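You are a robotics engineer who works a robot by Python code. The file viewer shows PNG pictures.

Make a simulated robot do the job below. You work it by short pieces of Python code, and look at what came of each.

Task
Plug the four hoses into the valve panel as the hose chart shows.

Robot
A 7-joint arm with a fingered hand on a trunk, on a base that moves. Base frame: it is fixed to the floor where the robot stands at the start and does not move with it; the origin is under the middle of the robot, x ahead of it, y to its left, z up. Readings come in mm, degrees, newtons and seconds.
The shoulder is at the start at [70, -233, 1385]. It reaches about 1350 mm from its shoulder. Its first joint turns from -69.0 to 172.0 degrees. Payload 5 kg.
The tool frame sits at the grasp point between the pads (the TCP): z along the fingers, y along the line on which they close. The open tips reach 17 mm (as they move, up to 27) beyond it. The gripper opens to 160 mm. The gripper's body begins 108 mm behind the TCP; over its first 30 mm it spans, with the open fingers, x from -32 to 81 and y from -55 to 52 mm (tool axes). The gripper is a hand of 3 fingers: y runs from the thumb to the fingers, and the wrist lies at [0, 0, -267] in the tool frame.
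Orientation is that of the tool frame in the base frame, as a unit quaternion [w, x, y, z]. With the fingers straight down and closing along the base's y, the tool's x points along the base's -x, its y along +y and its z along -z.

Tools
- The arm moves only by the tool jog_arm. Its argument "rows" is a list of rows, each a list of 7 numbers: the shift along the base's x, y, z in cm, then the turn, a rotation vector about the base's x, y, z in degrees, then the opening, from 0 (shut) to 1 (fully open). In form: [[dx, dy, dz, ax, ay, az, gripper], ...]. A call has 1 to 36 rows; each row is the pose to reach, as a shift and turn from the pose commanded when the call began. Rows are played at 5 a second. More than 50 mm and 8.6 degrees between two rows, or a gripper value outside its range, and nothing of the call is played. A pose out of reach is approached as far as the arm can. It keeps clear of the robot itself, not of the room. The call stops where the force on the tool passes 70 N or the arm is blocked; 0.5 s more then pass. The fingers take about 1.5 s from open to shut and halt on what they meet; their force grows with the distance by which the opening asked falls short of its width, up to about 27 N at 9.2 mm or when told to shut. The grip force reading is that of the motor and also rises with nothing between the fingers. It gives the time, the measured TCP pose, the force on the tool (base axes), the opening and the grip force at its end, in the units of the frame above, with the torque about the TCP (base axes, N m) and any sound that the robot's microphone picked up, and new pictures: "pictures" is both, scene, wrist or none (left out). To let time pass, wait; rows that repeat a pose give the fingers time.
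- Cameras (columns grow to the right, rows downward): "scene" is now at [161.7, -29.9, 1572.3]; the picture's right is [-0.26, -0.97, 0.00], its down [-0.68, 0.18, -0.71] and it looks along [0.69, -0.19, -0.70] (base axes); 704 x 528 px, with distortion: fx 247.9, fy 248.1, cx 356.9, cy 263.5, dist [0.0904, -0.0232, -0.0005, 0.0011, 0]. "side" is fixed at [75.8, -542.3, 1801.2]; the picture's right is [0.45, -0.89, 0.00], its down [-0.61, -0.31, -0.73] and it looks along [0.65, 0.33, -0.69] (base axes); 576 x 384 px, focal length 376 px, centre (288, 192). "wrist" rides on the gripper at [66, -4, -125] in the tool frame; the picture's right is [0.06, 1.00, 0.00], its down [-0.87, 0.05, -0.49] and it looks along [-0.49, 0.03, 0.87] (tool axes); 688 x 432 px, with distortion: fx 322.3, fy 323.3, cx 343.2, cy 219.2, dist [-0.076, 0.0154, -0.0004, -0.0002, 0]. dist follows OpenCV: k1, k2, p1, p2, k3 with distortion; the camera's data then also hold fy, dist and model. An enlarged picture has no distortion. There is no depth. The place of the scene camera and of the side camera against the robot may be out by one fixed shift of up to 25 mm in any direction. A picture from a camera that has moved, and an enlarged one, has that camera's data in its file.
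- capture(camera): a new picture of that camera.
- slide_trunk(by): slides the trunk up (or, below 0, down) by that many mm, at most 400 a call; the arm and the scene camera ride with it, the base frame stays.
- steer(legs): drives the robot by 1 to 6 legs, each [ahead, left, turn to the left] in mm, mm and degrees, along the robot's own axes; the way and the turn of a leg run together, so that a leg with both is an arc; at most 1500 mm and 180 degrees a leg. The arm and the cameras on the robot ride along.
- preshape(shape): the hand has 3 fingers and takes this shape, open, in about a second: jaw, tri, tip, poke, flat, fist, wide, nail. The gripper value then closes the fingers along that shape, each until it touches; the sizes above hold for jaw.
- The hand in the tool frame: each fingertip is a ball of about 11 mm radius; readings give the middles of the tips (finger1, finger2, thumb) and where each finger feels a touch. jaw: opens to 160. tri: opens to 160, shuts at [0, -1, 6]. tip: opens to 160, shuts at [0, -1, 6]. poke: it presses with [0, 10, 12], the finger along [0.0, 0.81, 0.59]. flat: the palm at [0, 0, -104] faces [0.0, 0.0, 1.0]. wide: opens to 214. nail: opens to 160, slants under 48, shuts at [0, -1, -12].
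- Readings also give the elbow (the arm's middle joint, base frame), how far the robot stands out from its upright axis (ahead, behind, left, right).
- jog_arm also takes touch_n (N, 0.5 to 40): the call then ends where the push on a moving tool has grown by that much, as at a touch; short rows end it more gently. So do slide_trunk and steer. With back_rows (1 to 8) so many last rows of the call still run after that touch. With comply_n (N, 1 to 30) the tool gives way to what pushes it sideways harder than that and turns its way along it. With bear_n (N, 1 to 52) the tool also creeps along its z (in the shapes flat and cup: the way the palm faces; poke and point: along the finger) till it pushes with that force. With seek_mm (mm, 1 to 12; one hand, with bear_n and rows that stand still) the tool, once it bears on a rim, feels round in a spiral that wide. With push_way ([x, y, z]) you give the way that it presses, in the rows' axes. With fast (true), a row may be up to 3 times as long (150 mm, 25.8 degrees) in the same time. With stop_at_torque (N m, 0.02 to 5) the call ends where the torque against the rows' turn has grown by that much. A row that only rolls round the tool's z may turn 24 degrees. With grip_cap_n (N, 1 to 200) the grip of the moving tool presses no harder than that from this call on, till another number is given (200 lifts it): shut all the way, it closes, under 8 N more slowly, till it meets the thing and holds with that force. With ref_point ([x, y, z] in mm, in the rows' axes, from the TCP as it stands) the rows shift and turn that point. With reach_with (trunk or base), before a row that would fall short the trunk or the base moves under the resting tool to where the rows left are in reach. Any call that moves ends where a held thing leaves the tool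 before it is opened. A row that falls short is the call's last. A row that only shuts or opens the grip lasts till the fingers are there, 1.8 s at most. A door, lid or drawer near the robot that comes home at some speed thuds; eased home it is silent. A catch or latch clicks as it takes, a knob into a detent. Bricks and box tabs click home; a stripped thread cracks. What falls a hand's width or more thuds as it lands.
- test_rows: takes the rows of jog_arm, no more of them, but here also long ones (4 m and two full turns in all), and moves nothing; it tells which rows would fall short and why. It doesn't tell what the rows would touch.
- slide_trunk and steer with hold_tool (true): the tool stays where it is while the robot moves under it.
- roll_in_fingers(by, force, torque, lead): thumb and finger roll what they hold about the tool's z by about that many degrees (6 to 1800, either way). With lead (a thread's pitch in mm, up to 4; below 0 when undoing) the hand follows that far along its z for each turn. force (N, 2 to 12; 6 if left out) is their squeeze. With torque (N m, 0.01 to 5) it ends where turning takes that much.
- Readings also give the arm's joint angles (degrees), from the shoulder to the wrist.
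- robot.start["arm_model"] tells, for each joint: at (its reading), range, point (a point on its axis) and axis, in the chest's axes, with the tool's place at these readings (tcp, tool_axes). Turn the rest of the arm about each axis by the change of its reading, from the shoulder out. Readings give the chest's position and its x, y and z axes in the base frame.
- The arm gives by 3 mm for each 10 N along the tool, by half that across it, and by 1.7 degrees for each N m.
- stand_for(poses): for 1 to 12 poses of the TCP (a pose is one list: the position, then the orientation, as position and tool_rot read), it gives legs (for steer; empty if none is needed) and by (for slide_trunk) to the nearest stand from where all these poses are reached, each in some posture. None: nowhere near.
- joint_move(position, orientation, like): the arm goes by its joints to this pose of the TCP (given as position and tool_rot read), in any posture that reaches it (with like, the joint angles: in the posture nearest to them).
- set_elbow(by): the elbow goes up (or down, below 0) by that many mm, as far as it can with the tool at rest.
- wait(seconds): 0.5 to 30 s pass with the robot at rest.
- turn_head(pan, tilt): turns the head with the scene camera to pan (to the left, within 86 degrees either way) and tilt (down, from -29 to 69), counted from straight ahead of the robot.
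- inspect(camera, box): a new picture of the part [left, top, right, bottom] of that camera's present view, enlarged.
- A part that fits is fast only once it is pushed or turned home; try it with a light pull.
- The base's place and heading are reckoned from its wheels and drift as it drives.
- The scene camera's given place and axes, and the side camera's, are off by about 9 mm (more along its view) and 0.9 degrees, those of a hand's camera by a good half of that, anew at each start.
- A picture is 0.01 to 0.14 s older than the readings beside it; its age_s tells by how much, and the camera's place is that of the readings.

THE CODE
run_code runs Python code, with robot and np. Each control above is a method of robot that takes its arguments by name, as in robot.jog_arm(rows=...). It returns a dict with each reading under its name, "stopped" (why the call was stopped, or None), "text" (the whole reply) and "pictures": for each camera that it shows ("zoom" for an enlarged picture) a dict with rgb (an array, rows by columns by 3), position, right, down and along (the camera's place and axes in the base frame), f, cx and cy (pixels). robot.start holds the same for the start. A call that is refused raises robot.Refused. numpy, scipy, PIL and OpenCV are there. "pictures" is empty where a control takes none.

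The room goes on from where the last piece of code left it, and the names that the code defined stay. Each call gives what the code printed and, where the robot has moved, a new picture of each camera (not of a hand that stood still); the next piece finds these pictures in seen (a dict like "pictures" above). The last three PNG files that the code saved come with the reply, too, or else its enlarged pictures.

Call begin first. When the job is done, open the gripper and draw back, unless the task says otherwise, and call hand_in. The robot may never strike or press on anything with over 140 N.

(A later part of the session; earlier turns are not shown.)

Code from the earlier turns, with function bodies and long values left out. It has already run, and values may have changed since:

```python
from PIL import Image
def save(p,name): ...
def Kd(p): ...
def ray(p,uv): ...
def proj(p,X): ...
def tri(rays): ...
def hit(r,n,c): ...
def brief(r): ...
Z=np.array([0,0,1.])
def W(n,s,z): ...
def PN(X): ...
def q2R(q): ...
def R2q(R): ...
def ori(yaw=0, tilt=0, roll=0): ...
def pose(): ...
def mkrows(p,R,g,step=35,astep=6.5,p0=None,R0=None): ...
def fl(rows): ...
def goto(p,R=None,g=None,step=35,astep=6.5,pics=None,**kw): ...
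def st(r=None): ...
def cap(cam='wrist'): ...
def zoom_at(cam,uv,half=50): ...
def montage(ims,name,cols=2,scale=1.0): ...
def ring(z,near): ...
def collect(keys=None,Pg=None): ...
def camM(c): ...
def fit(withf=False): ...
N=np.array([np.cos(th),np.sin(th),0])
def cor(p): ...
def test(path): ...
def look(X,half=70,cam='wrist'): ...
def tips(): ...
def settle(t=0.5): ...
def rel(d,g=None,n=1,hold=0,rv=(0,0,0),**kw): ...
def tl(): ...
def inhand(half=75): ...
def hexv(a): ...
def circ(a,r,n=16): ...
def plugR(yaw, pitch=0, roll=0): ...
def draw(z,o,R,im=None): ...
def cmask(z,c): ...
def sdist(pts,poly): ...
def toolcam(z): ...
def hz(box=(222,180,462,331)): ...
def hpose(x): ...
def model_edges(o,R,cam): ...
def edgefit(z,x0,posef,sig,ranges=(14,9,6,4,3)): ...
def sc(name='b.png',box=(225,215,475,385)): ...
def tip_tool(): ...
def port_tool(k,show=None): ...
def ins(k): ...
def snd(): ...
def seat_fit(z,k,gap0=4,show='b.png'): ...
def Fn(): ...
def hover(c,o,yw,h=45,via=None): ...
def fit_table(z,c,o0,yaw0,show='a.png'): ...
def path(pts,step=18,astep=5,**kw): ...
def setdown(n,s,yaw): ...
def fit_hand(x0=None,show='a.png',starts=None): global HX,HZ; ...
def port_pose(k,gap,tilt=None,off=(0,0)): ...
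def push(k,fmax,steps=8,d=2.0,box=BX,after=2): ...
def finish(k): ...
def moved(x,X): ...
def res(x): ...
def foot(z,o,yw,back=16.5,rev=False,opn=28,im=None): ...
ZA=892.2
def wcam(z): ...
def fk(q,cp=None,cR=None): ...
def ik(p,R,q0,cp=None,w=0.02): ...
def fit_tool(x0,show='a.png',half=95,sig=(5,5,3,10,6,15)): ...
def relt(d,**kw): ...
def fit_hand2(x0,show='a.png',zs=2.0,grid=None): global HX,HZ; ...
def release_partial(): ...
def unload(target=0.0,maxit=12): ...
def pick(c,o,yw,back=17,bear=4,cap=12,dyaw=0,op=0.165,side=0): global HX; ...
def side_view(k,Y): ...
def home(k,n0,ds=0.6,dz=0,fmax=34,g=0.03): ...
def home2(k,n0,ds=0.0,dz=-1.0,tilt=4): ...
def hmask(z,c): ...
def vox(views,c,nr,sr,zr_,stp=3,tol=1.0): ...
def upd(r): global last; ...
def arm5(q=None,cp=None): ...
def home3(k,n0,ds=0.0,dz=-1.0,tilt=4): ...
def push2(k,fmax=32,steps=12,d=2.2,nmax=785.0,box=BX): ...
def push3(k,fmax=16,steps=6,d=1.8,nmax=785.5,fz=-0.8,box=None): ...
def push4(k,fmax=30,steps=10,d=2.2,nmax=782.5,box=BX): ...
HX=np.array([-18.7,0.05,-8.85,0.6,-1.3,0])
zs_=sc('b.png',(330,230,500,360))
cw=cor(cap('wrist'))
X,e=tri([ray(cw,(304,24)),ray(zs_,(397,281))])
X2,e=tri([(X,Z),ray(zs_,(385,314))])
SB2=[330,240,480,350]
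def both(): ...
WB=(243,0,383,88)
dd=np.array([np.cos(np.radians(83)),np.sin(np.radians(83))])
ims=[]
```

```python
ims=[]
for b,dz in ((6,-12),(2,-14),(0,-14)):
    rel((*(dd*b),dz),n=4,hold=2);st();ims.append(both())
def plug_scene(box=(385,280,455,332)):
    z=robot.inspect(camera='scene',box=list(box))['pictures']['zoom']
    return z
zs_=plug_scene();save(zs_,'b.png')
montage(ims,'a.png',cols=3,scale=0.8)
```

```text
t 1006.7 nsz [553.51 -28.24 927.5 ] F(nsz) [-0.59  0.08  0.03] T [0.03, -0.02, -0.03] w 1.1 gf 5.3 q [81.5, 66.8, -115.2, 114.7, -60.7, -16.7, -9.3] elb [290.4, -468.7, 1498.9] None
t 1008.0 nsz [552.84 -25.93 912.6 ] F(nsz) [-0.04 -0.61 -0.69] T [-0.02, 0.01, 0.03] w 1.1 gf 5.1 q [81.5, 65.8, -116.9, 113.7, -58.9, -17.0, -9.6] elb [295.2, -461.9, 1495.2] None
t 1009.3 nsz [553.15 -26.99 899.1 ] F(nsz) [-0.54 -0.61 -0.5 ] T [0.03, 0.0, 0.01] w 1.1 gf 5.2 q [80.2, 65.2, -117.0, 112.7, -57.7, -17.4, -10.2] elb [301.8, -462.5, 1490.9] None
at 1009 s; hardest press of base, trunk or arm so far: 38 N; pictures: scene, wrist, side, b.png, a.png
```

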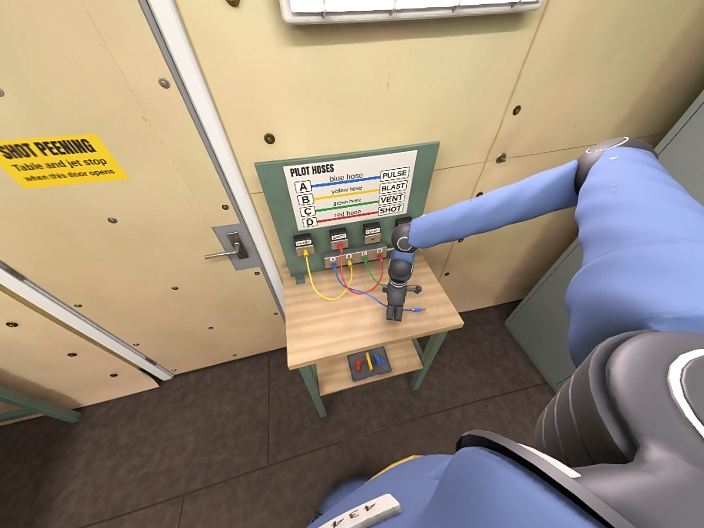

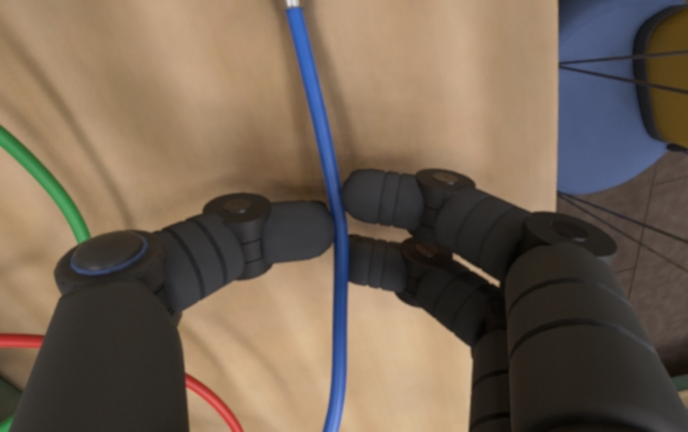

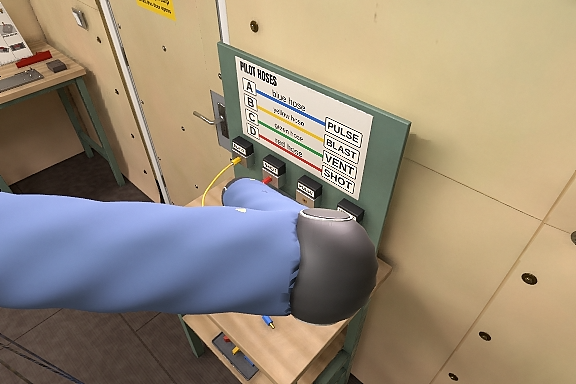

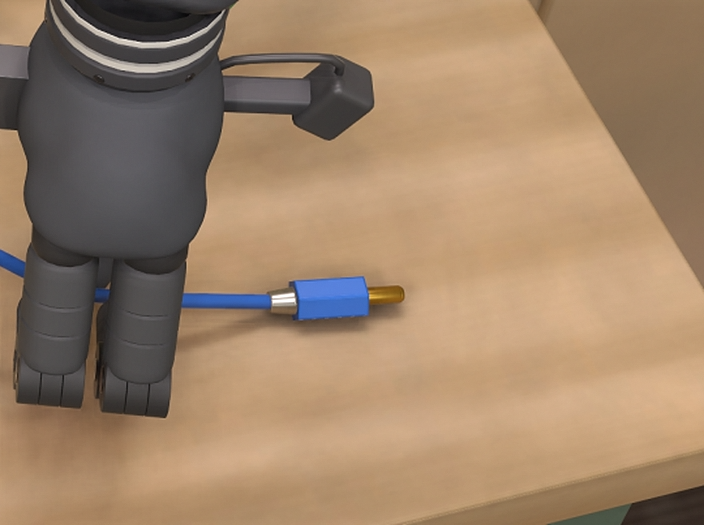

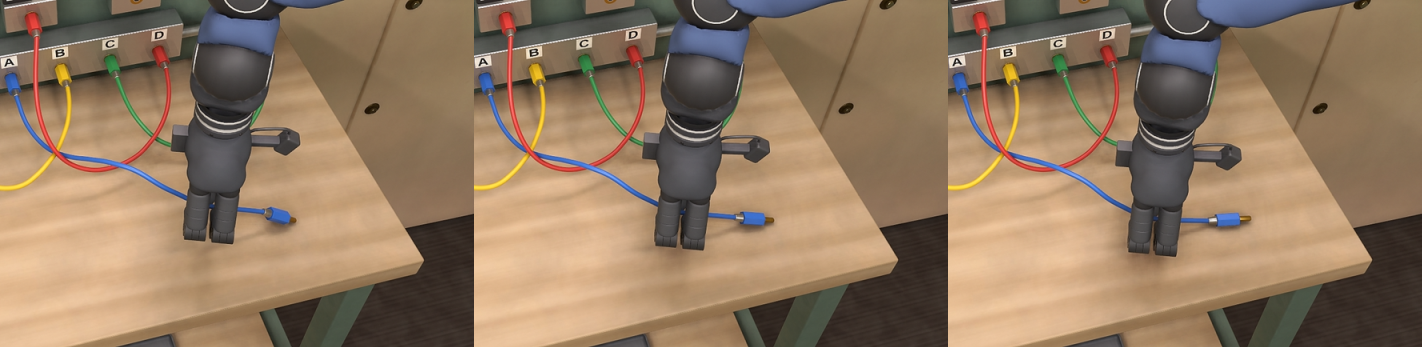

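```python
h=hit(ray(zs_,(272,301)),Z,ZA-4);t=hit(ray(zs_,(404,293)),Z,ZA-4);d=PN(t-h);print(PN(h),PN(t),np.degrees(np.arctan2(d[1],d[0])))
ob,yb=fit_table(zs_,'b',h+(t-h)*38/54,np.degrees(np.arctan2(d[1],d[0])),None)
ims=[draw(zs_,ob,plugR(yb))]
for i in range(3):
    phi=np.radians(yb+np.clip(1.5*(yb+104),-25,25))
    rel((8*np.cos(phi),8*np.sin(phi),-2),n=3,hold=2);st()
    zs_=plug_scene();ob,yb=fit_table(zs_,'b',ob+plugR(yb).apply([8,0,0]),yb,None);ims.append(draw(zs_,ob,plugR(yb)))
montage(ims,'a.png',cols=2,scale=0.8)
```

```text
[ 543.43 -111.32  888.2 ] [ 534.39 -163.45  888.2 ] -99.83798544356625
plug b front [ 534.6  -145.37  892.2 ] yaw -99.9 roll 3.0 res 0.30 n 116
t 1010.4 nsz [552.26 -34.65 897.1 ] F(nsz) [-0.27 -0.34 -0.14] T [0.03, -0.02, 0.0] w 1.1 gf 4.7 q [79.9, 66.0, -117.0, 112.4, -57.2, -17.4, -11.2] elb [292.9, -463.9, 1489.7] None
plug b front [ 533.11 -154.12  892.2 ] yaw -102.7 roll 3.5 res 0.38 n 90
t 1011.5 nsz [550.6  -41.48 895.1 ] F(nsz) [-0.44 -0.46 -0.34] T [-0.01, -0.03, 0.0] w 1.1 gf 4.8 q [79.7, 66.7, -117.0, 112.5, -57.0, -17.5, -12.0] elb [284.7, -471.2, 1488.6] None
plug b front [ 531.46 -161.93  892.2 ] yaw -105.0 roll 3.2 res 0.21 n 90
t 1012.6 nsz [547.63 -50.58 893.6 ] F(nsz) [ 0.06 -0.39 -0.57] T [0.02, -0.01, -0.04] w 1.1 gf 4.9 q [79.4, 67.4, -117.1, 112.4, -56.7, -17.5, -12.8] elb [280.7, -470.2, 1486.6] None
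plug b front [ 529.47 -169.22  892.2 ] yaw -107.0 roll 3.4 res 0.19 n 90
at 1013 s; hardest press of base, trunk or arm so far: 38 N; pictures: scene, wrist, side, a.png
```

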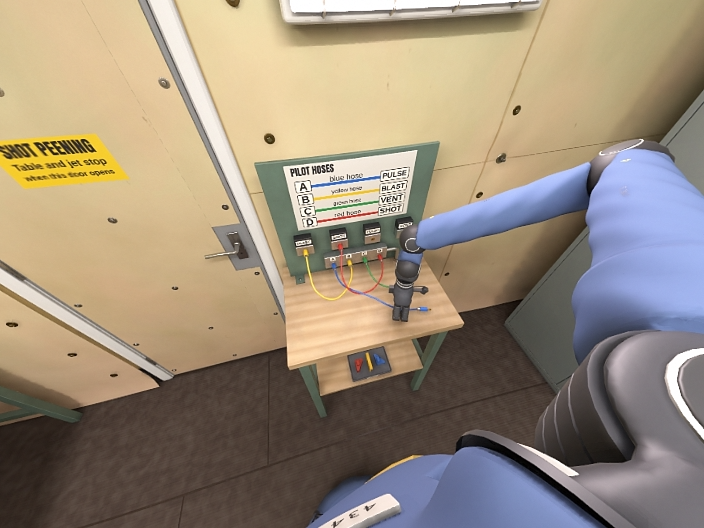

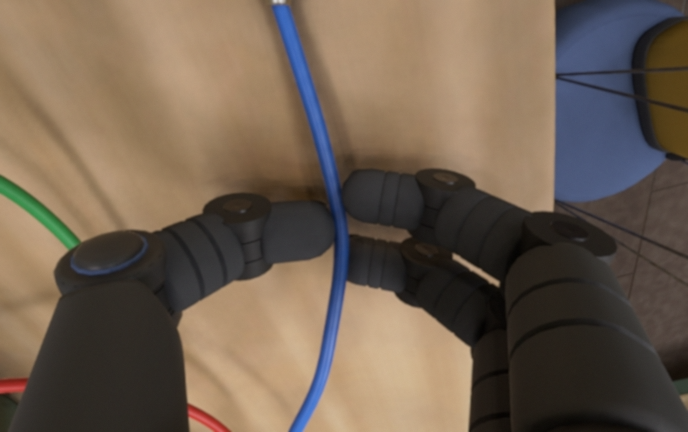

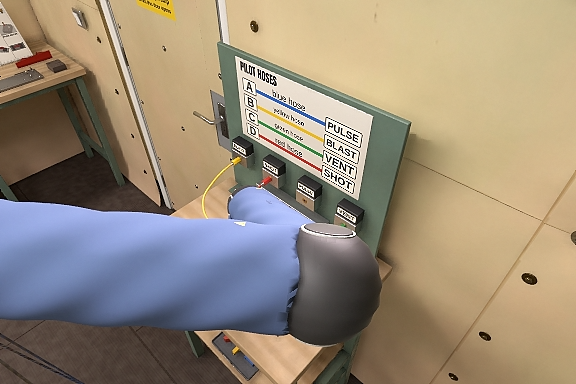

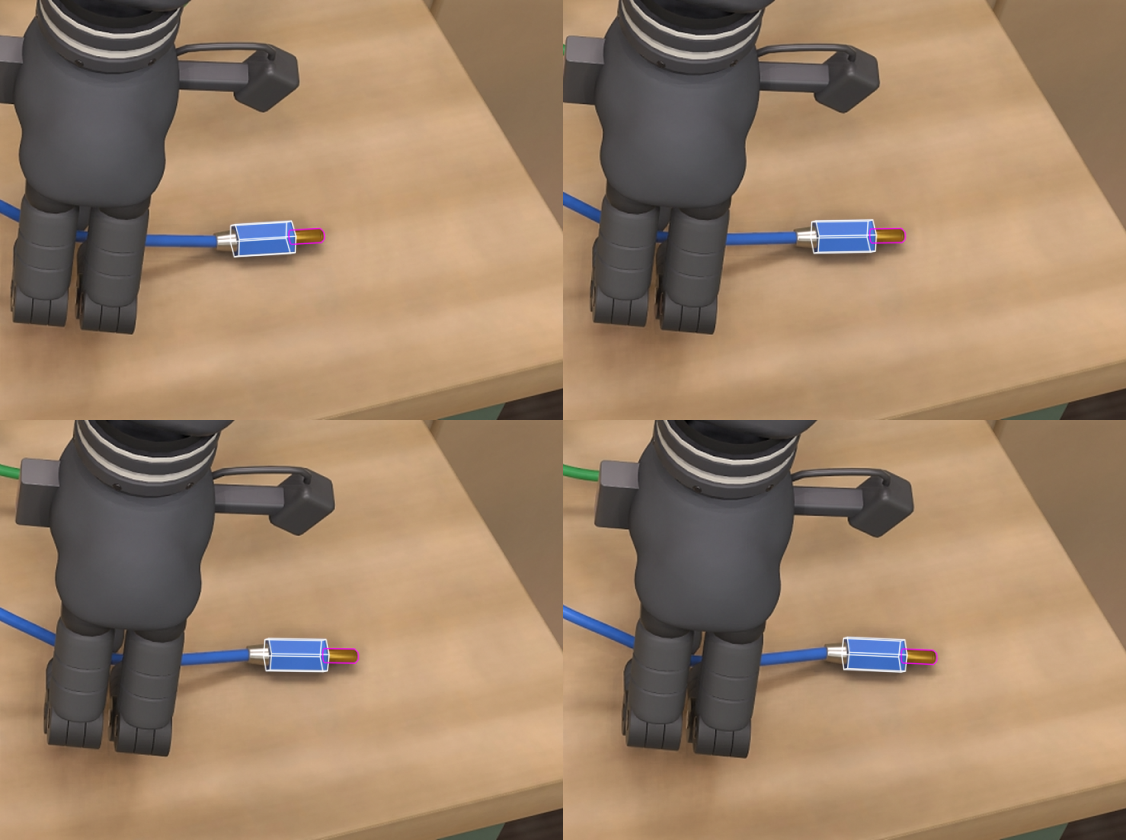

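```python
ims=[]
phi=np.radians(-117)
rel((8*np.cos(phi),8*np.sin(phi),-4),n=3,hold=2);st()
zs_=plug_scene();ob,yb=fit_table(zs_,'b',ob+plugR(yb).apply([8,0,0]),yb,None);ims.append(draw(zs_,ob,plugR(yb)))
rel((0,0,-4),n=2,hold=1,touch_n=2);st()
for g_ in (0.045,0.09,0.16):
    rel((0,0,0),g=g_,hold=3);settle(0.6)
    zs_=plug_scene();ob,yb=fit_table(zs_,'b',ob,yb,None);ims.append(draw(zs_,ob,plugR(yb)))
st()
montage(ims,'a.png',cols=2,scale=0.8)
```

```text
t 1013.7 nsz [545.59 -56.8  887.4 ] F(nsz) [-0.27 -0.73 -0.19] T [-0.05, 0.02, 0.0] w 1.1 gf 5.0 q [79.0, 68.0, -117.2, 112.3, -56.1, -17.7, -13.6] elb [275.1, -475.3, 1490.6] None
plug b front [ 526.94 -177.17  892.2 ] yaw -108.5 roll 3.5 res 0.19 n 90
t 1014.7 nsz [545.61 -58.67 886.2 ] F(nsz) [ 0.25 -0.14 -0.4 ] T [-0.02, 0.03, -0.01] w 1.1 gf 5.1 q [78.6, 67.9, -117.2, 112.0, -55.7, -17.8, -13.9] elb [275.2, -474.3, 1487.3] None
plug b front [ 525.91 -172.1   892.2 ] yaw -61.5 roll -0.0 res 0.31 n 116
plug b front [ 525.03 -171.05  892.2 ] yaw -56.8 roll -0.4 res 0.42 n 116
plug b front [ 525.   -170.96  892.2 ] yaw -56.6 roll -0.3 res 0.44 n 114
t 1020.5 nsz [545.59 -58.57 886.3 ] F(nsz) [-0.02 -0.28 -0.2 ] T [0.02, 0.02, 0.02] w 24.1 gf 0.1 q [78.6, 67.9, -117.2, 112.0, -55.7, -17.8, -13.9] elb [275.2, -474.3, 1487.3] None
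at 1021 s; hardest press of base, trunk or arm so far: 38 N; pictures: scene, wrist, side, a.png
```

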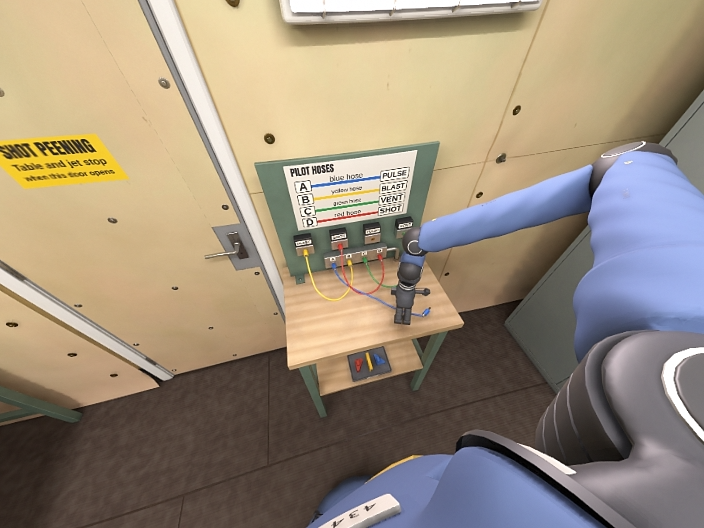

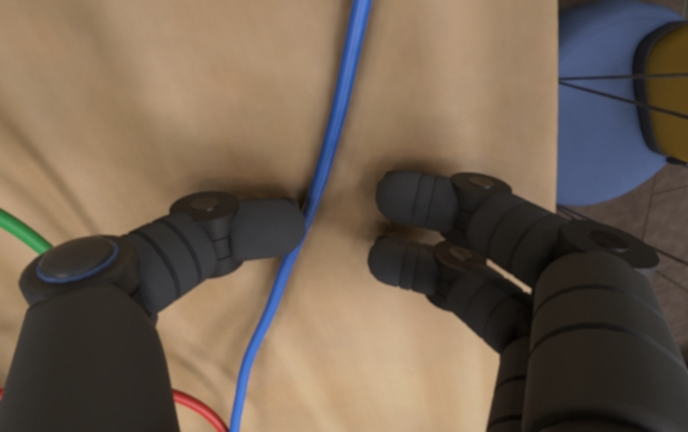

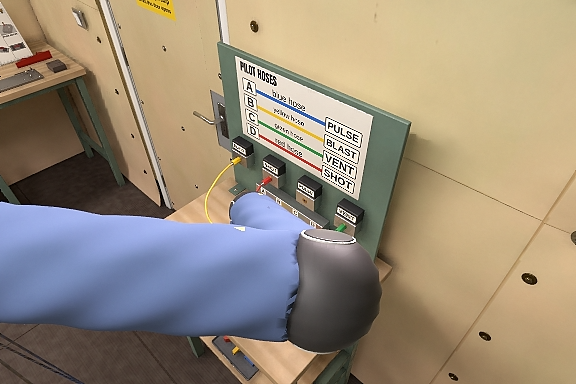

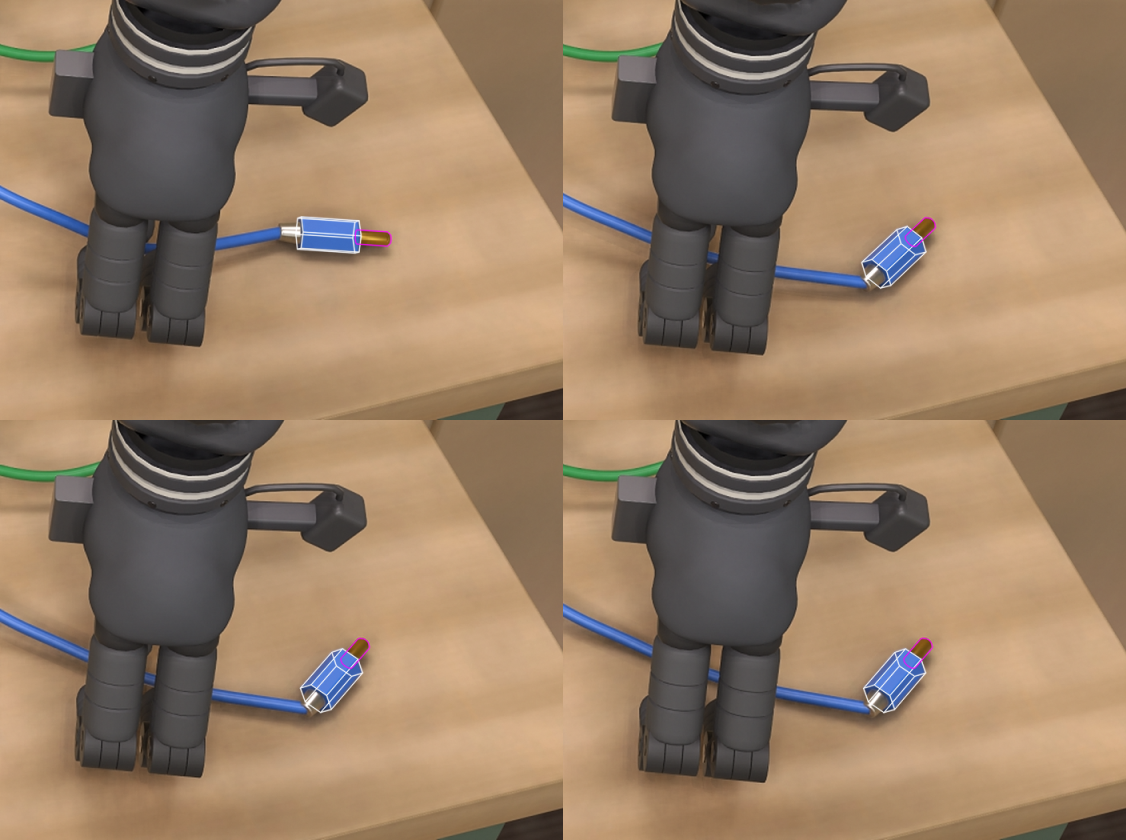

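```python
rel((6,-3,0),n=2);rel((3,-1,25),n=4);rel((0,0,70),n=4);settle()
zs_=plug_scene();ob,yb=fit_table(zs_,'b',ob,yb,None)
path([(W(530,-110,1000),ori(0,0)),(W(515,-145,985),ori(-65,0))],25,6);settle();st()
z=look(ob+plugR(yb).apply([-14,0,0]),130)
o,yw=fit_table(z,'b',ob,yb,'a.png')
Image.fromarray(foot(z,o,yw,16.5,opn=26)).save('b.png')
```

```text
plug b front [ 525.05 -171.15  892.2 ] yaw -56.5 roll -0.2 res 0.49 n 116
t 1029.7 nsz [ 514.9  -144.49  982.5 ] F(nsz) [ 0.18 -0.4   0.11] T [0.01, 0.01, 0.0] w 24.1 gf 0.0 q [77.4, 82.7, -104.3, 119.5, -67.0, -14.3, 115.1] elb [141.9, -516.6, 1514.8] None
plug b front [ 531.06 -167.48  892.2 ] yaw -56.8 roll 1.7 res 0.43 n 116
at 1030 s; hardest press of base, trunk or arm so far: 38 N; pictures: scene, wrist, side, a.png, b.png
```

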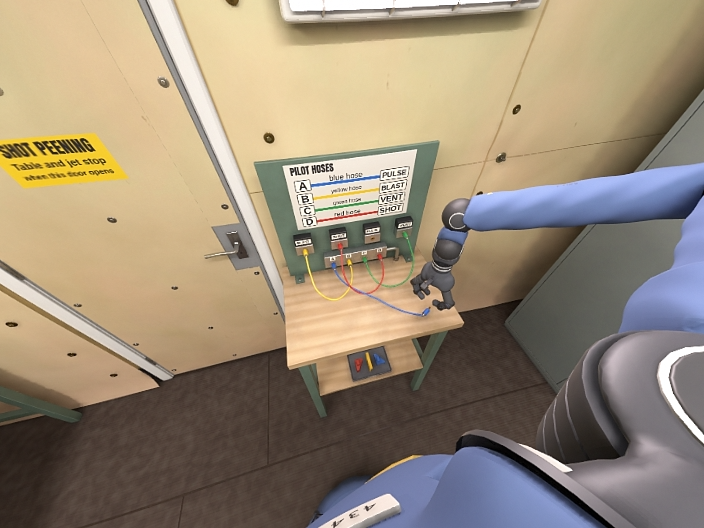

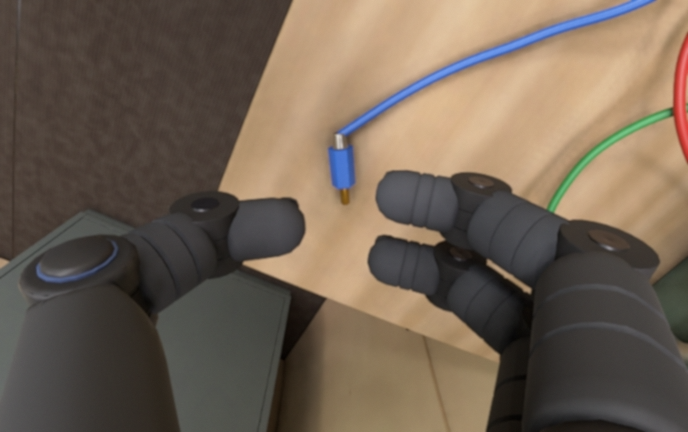

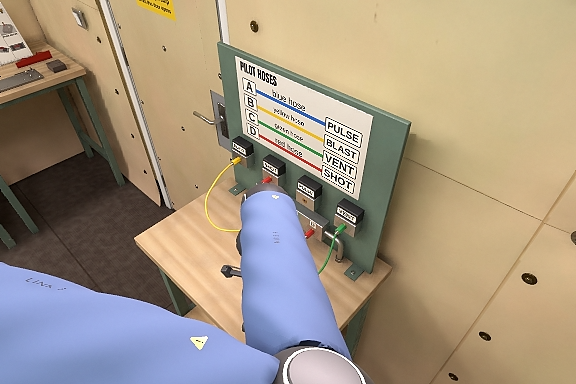

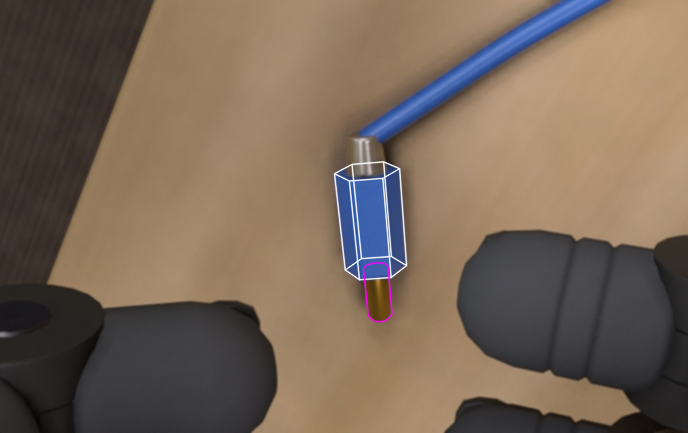

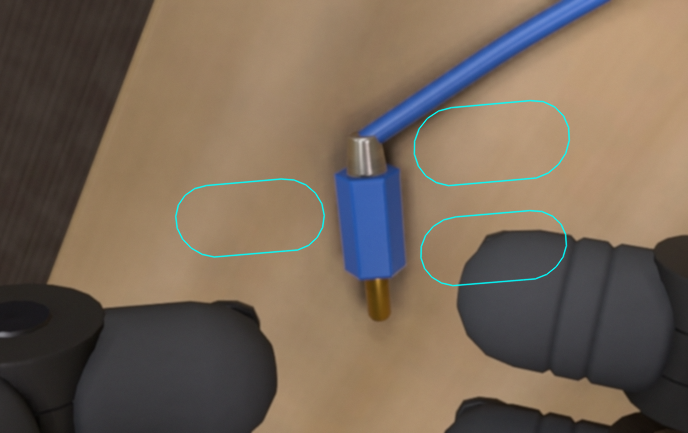

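```python
ok=pick('b',o,yw,back=16.5,dyaw=-8,op=0.17)
print(ok,HX)
```

```text
plug b front [ 531.63 -167.99  892.2 ] yaw -57.1 roll 2.7 res 0.41 n 112
close fit shift [ 0.57 -0.51 -0.  ] -0.3263777010426736
STOP stopped in row 10: the force on the tool changed by as much as was asked; the commanded pose now lies on the row's line, as far along as the tool got
t 1036.3 nsz [ 524.   -153.92  879.1 ] F(nsz) [-0.55 -0.26 -0.1 ] T [0.02, 0.02, -0.02] w 26.5 gf 0.1 q [72.5, 78.0, -111.0, 111.4, -54.9, -16.6, 109.8] elb [179.6, -508.8, 1485.3] stopped in row 10: the force on the tool changed by as much as was asked; the commanded pose now lies on the row's line, as far along as the tool got
['fingertips: [[15.6, 23.8, -11.5], [-15.2, 23.3, -10.6], [-0.1, -26.6, -12.7]]']
t 1038.8 nsz [ 522.82 -155.2   878.6 ] F(nsz) [-0.06 -0.11  3.23] T [0.02, 0.0, 0.04] w 13.6 gf 5.0 q [72.3, 78.0, -111.0, 111.3, -54.7, -16.7, 109.6] elb [179.6, -508.8, 1485.3] None
['fingertips: [[15.2, 15.9, -12.0], [-14.7, 17.5, -11.7], [0.3, -19.7, -14.7]]', 'touch: [[13.9, 9.4, -7.0], [-15.0, 11.4, -7.0], [0.5, -12.5, -8.5]]']
['fingertips: [[15.0, 14.0, -11.9], [-14.2, 16.0, -12.3], [0.0, -19.0, -13.0]]', 'touch: [[14.6, 5.4, -8.8], [-13.7, 8.3, -9.1], [1.1, -10.9, -8.9]]']
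t 1043.0 nsz [ 522.79 -155.11  886.5 ] F(nsz) [ 0.15  0.03 -0.09] T [-0.02, -0.03, 0.04] w 10.0 gf 12.1 q [72.8, 78.5, -110.4, 112.0, -55.8, -16.6, 110.1] elb [176.8, -510.3, 1489.7] None
['fingertips: [[15.0, 14.0, -11.9], [-14.0, 15.6, -11.8], [-0.1, -18.4, -12.5]]', 'touch: [[12.8, 5.4, -9.6], [-14.1, 7.8, -9.0], [-0.1, -9.9, -9.2]]']
[-15.49  -0.02 -14.19   2.75  -0.21   6.27] 0.49 73
[-15.46  -0.02 -14.2    2.8   -0.23   6.09] 0.48 72
[-15.59  -0.06 -14.09   3.16  -0.24   4.94] 0.51 73
[-15.54  -0.02 -14.12   2.76  -0.2    6.05] 0.52 72
tip [-31.47   0.75 -14.13]
True [-15.49  -0.02 -14.19   2.75  -0.21   6.27]
at 1043 s; hardest press of base, trunk or arm so far: 38 N; pictures: scene, wrist, side, a.png
```

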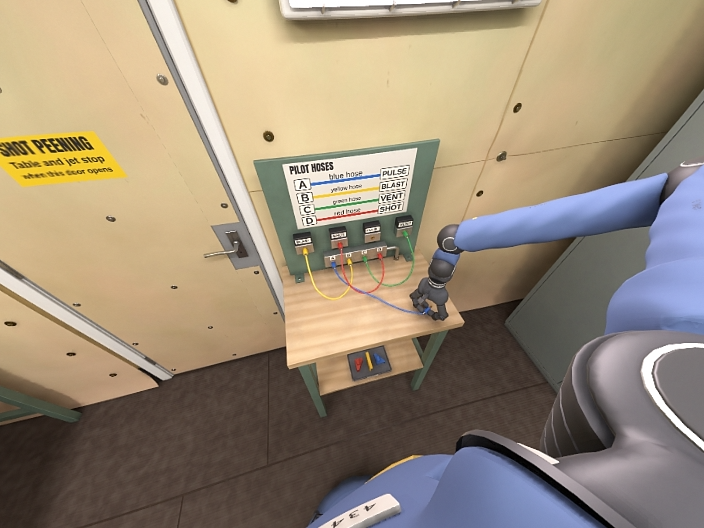

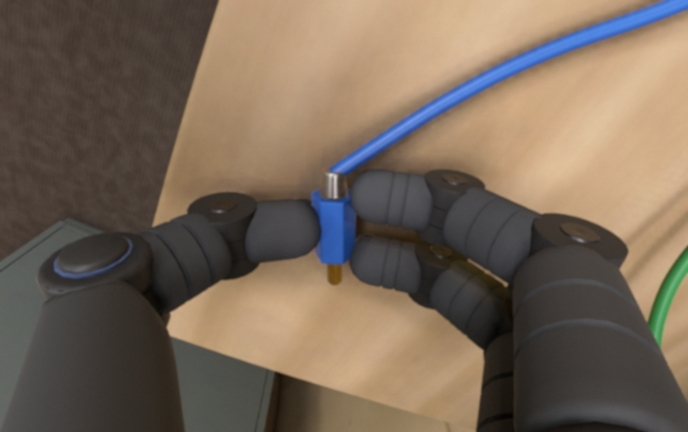

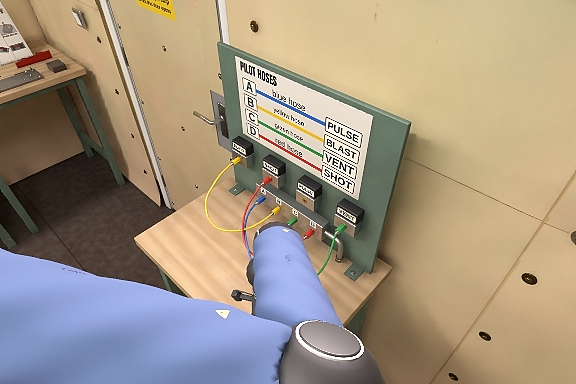

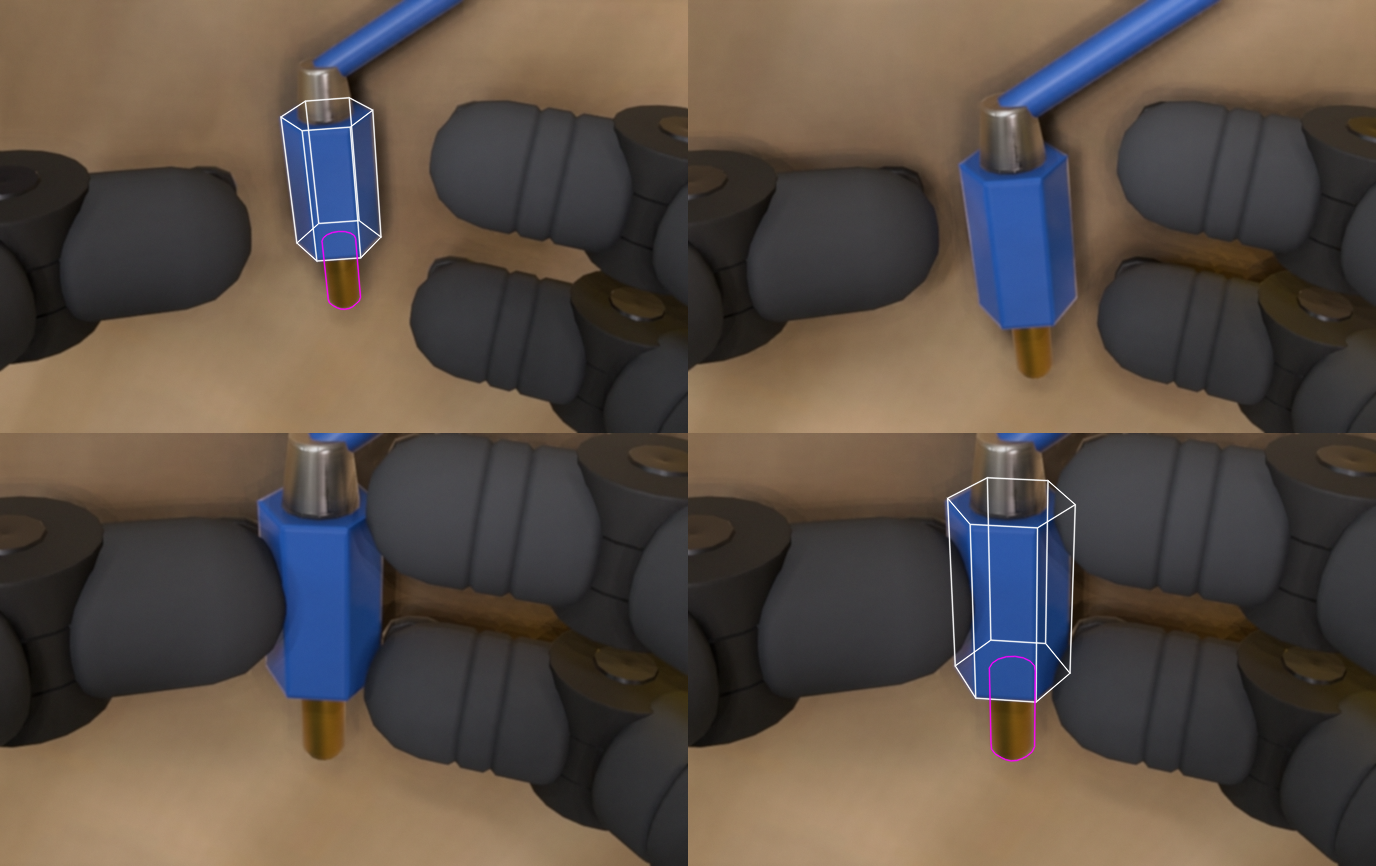

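```python
path([(W(530,-148,925),ori(-70,0)),(W(570,-112,990),ori(-70,2)),(W(635,-65,1035),ori(-55,3))],step=12,astep=3);settle();st();tl()
fit_hand2(HX,zs=1.5,grid=[(a,0,b,0) for a in(0,1,-1) for b in(0,-3,3)])
zs_=sc('b.png',(265,215,475,375))
```

```text
t 1048.0 nsz [ 636.3  -63.9 1034.5] F(nsz) [-0.03 -0.4   0.1 ] T [0.06, -0.02, 0.01] w 9.9 gf 12.3 q [82.8, 69.7, -99.5, 111.5, -76.8, -11.5, 112.8] elb [263.5, -482.4, 1509.8] None
['fingertips: [[15.0, 14.0, -11.9], [-14.0, 15.6, -11.8], [-0.1, -18.4, -12.5]]', 'touch: [[12.9, 5.8, -8.2], [-14.8, 8.0, -9.4], [-0.3, -10.4, -8.5]]']
[-16.96  -0.13 -12.41   2.51   1.39   8.19] 0.37 79
[-16.87  -0.14 -12.5    2.51   1.32   8.14] 0.37 79
[-16.9   -0.14 -12.46   2.5    1.33   8.15] 0.39 79
[-16.87  -0.14 -12.51   2.51   1.27   8.14] 0.39 79
tip [-32.94   0.57 -12.8 ]
at 1048 s; hardest press of base, trunk or arm so far: 38 N; pictures: scene, wrist, side, a.png, b.png
```

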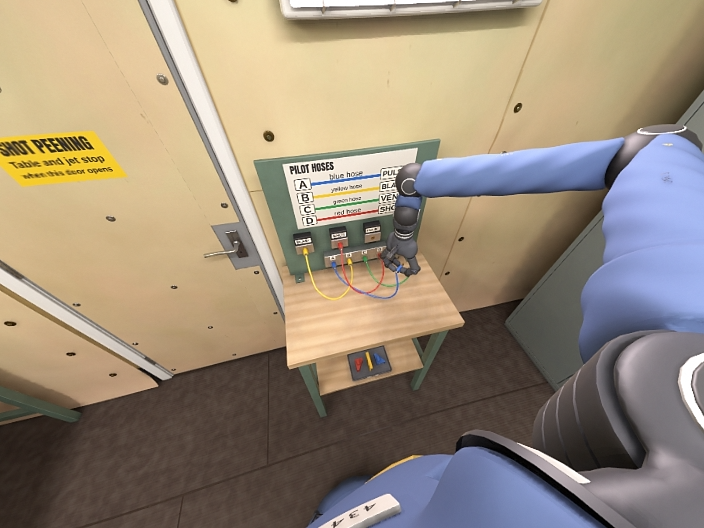

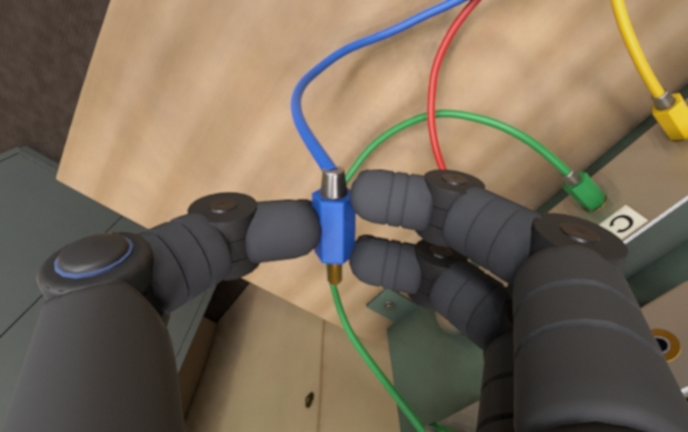

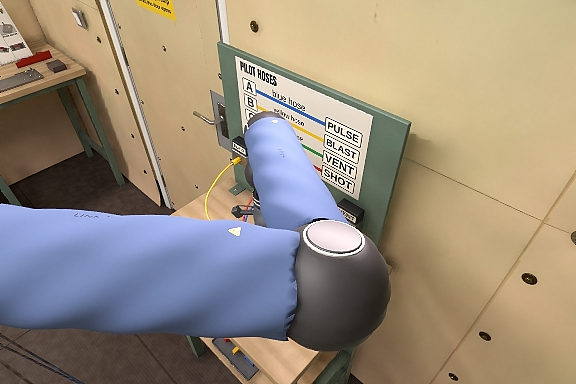

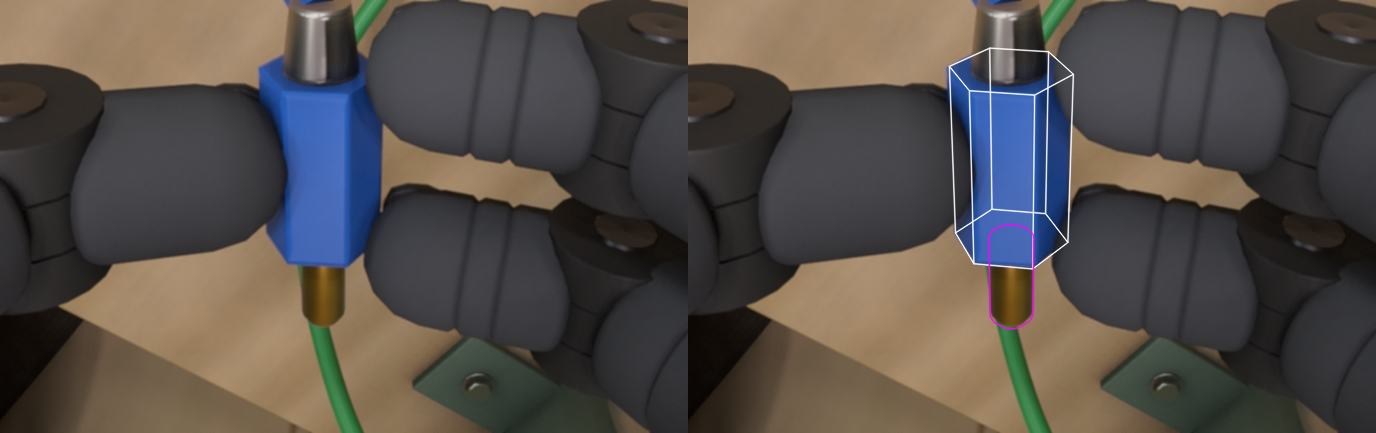

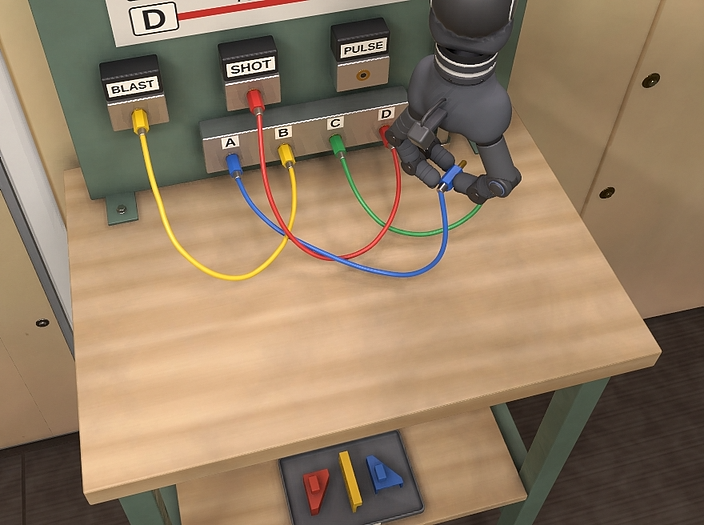

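```python
k='PULSE'
pp,RR=port_pose(k,16,4)
path([(W(690,-35,1048),ori(-25,4)),(pp-N*20,RR),(pp,RR)],step=9,astep=3);settle();st();tl()
fit_hand2(HX,zs=1.0,grid=[(a,0,b,0) for a in(0,1,-1) for b in(0,-3,3)])
Y=port_tool(k,'b.png');ins(k)
a=arm5();print('J5 n',a[1][0]-a[0][0]+PN(pose()[0])[0],'z',a[1][2])
```

```text
t 1053.3 nsz [ 762.95  -11.67 1047.4 ] F(nsz) [-0.27 -0.09 -0.3 ] T [0.01, 0.0, -0.01] w 9.1 gf 11.3 q [84.4, 60.0, -98.1, 95.7, -75.2, -7.8, 53.5] elb [349.1, -433.4, 1507.0] None
['fingertips: [[15.7, 13.4, -10.8], [-14.0, 15.6, -11.8], [-0.1, -18.4, -12.5]]', 'touch: [[13.4, 5.7, -8.2], [-14.9, 7.1, -9.0], [-0.1, -9.6, -8.7]]']
[-14.43  -0.78 -15.47   2.55   0.04   0.83] 0.38 45
[-14.61  -0.76 -15.25   2.56   0.19   1.  ] 0.41 45
[-14.72  -0.78 -15.11   2.37  -0.02   1.27] 0.45 44
[-14.82  -0.79 -15.     2.33   0.01   1.18] 0.45 44
tip [-30.42  -0.07 -15.48]
seen-pred nsz [0.   1.41 2.14] ring dia 17.50  port-tip nsz [19.81  0.95 -1.11]
tip rel port [-19.81   0.46   3.26]
J5 n 746.5030502069293 z 1411.2309737341911
at 1053 s; hardest press of base, trunk or arm so far: 38 N; pictures: scene, wrist, side, a.png, b.png
```

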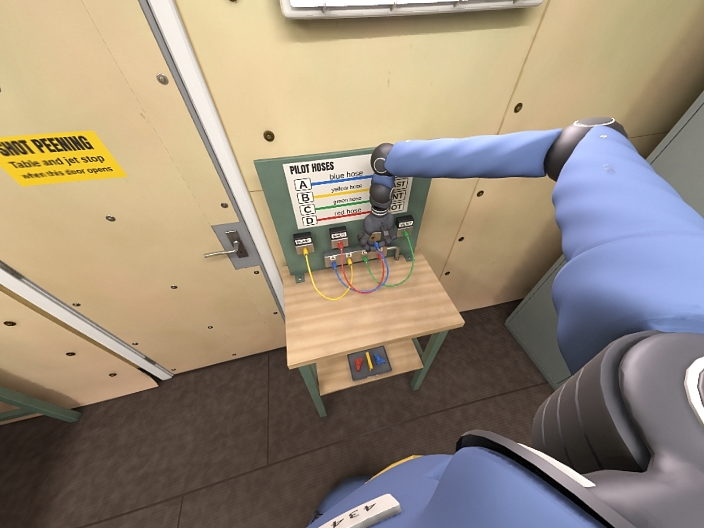

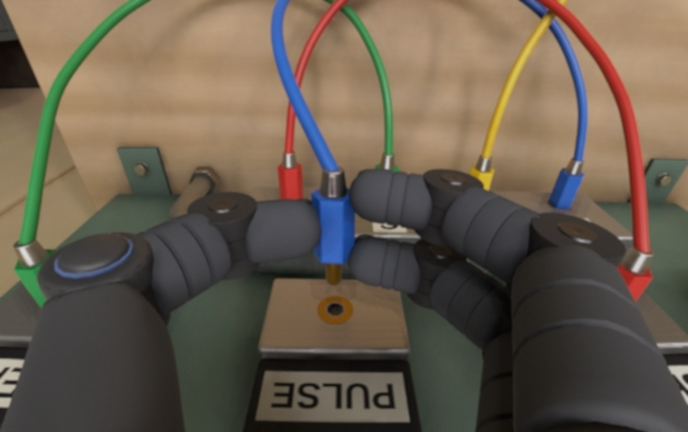

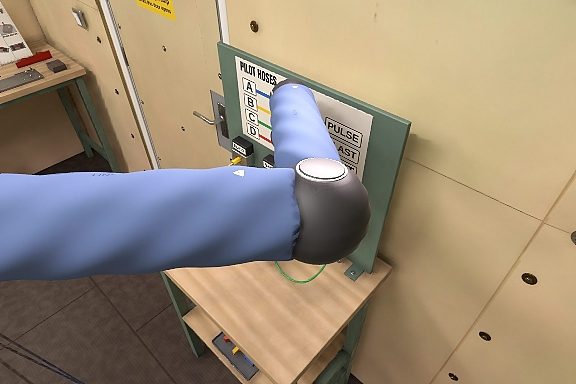

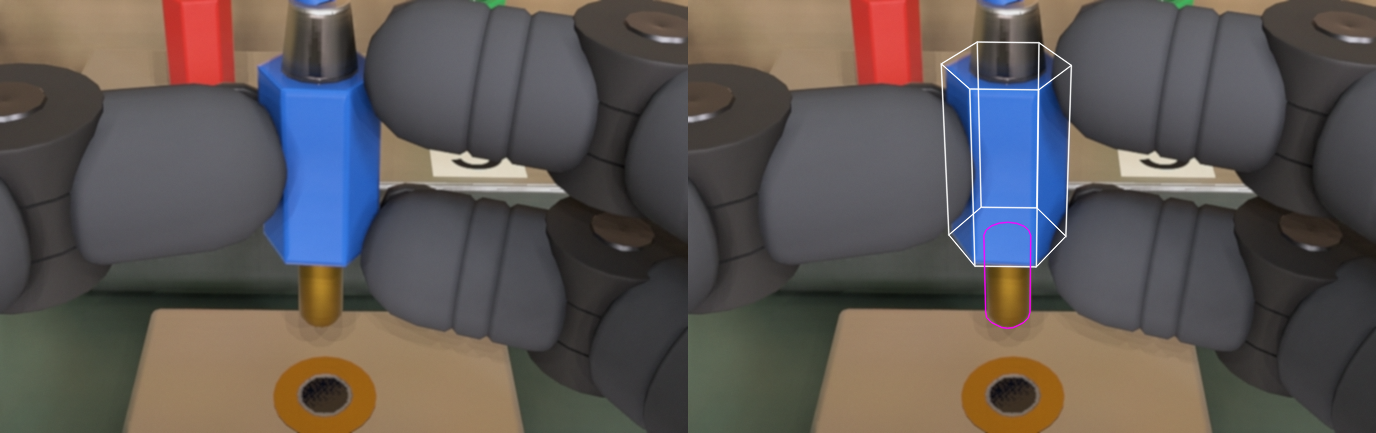

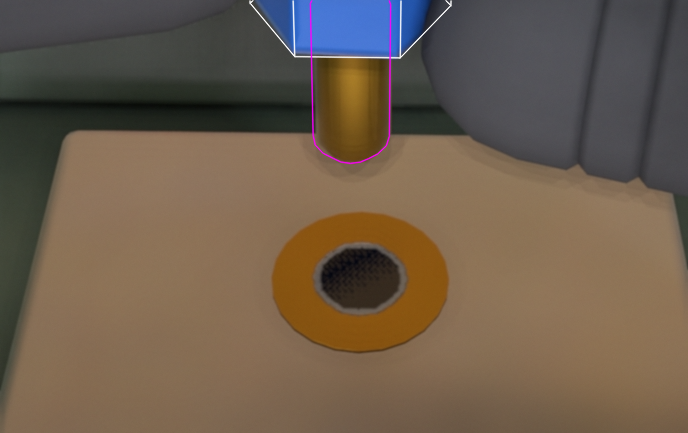

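```python
HX=np.array([-16.7,-0.45,-12.7,2.3,1.0,8.0])
upd(robot.set_elbow(by=70));st()
a=arm5();print('J5 off',a[1][0]-a[0][0],'z',a[1][2])
pp,RR=port_pose(k,16,3.0,off=(1.3,2.0))
path([(pp,RR)],step=5,astep=2);settle();st()
Y=port_tool(k,'b.png');ins(k)
a=arm5();print('J5 off',a[1][0]-a[0][0],'z',a[1][2])
```

```text
t 1054.6 nsz [ 762.85  -11.7  1047.4 ] F(nsz) [-0.44  0.08 -0.4 ] T [-0.01, -0.03, -0.02] w 9.1 gf 12.3 q [84.4, 60.0, -98.1, 95.7, -75.2, -7.8, 53.5] elb [349.1, -433.4, 1507.0] None
J5 off -16.44341148945648 z 1411.2309737341911
t 1055.9 nsz [ 763.54  -11.92 1049.  ] F(nsz) [ 0.03 -0.08 -0.34] T [-0.05, 0.01, -0.01] w 8.9 gf 11.7 q [84.5, 59.6, -97.9, 94.7, -75.8, -6.5, 53.0] elb [354.2, -431.8, 1511.0] None
seen-pred nsz [-0.    0.58  1.2 ] ring dia 17.59  port-tip nsz [16.5   0.24 -0.72]
tip rel port [-16.5    0.33   1.92]
J5 off -11.637643337566146 z 1413.4320633306227
at 1056 s; hardest press of base, trunk or arm so far: 38 N; pictures: scene, wrist, side, b.png
```

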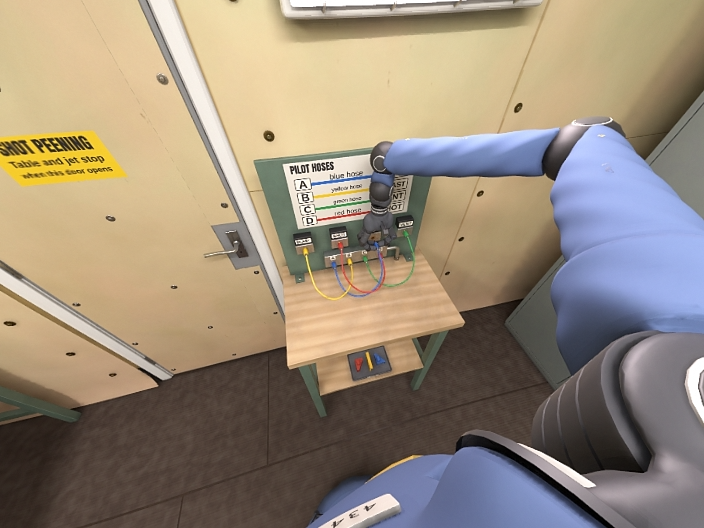

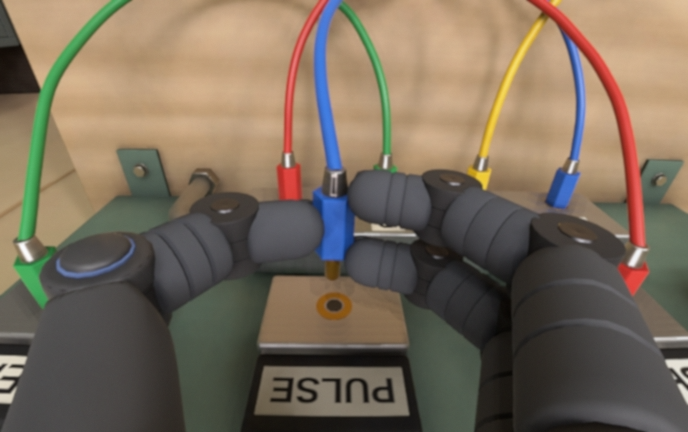

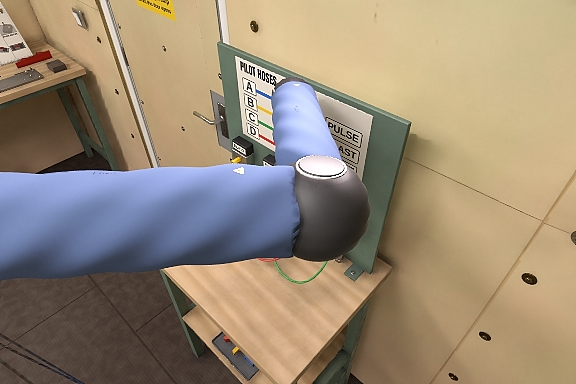

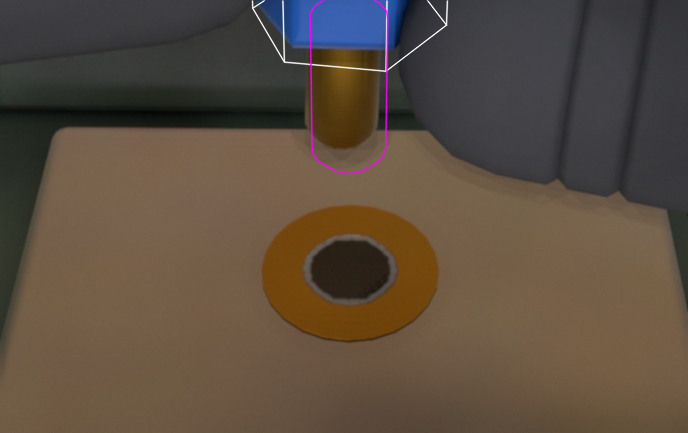

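```python
settle(1);tl()
fit_hand2([-16.5,-0.8,-9.5,0.5,0,0],zs=1.2,grid=[(a,0,b,c) for a in(0,1.5,-1.5) for b in(0,-3,3) for c in (0,6,-6)])
Y=port_tool(k,'b.png');ins(k)
```

```text
['fingertips: [[14.4, 13.9, -11.8], [-14.7, 12.4, -11.7], [-0.2, -17.8, -13.7]]', 'touch: [[11.0, 4.2, -5.0], [-15.3, 5.6, -6.1], [0.9, -9.2, -7.6]]']
[-15.82  -0.84 -11.01   1.42  -1.34  -1.59] 0.05 41
[-15.86  -0.84 -10.99   1.38  -1.32  -1.57] 0.06 41
[-15.95  -0.82 -10.85   1.41  -1.24  -1.45] 0.07 41
[-15.9   -0.82 -10.92   1.42  -1.25  -1.51] 0.07 41
tip [-31.81  -0.44 -10.63]
seen-pred nsz [0.   0.52 1.2 ] ring dia 17.57  port-tip nsz [17.3   0.7   1.57]
tip rel port [-17.3   -0.18  -0.37]
at 1057 s; hardest press of base, trunk or arm so far: 38 N; pictures: scene, wrist, side, a.png, b.png
```

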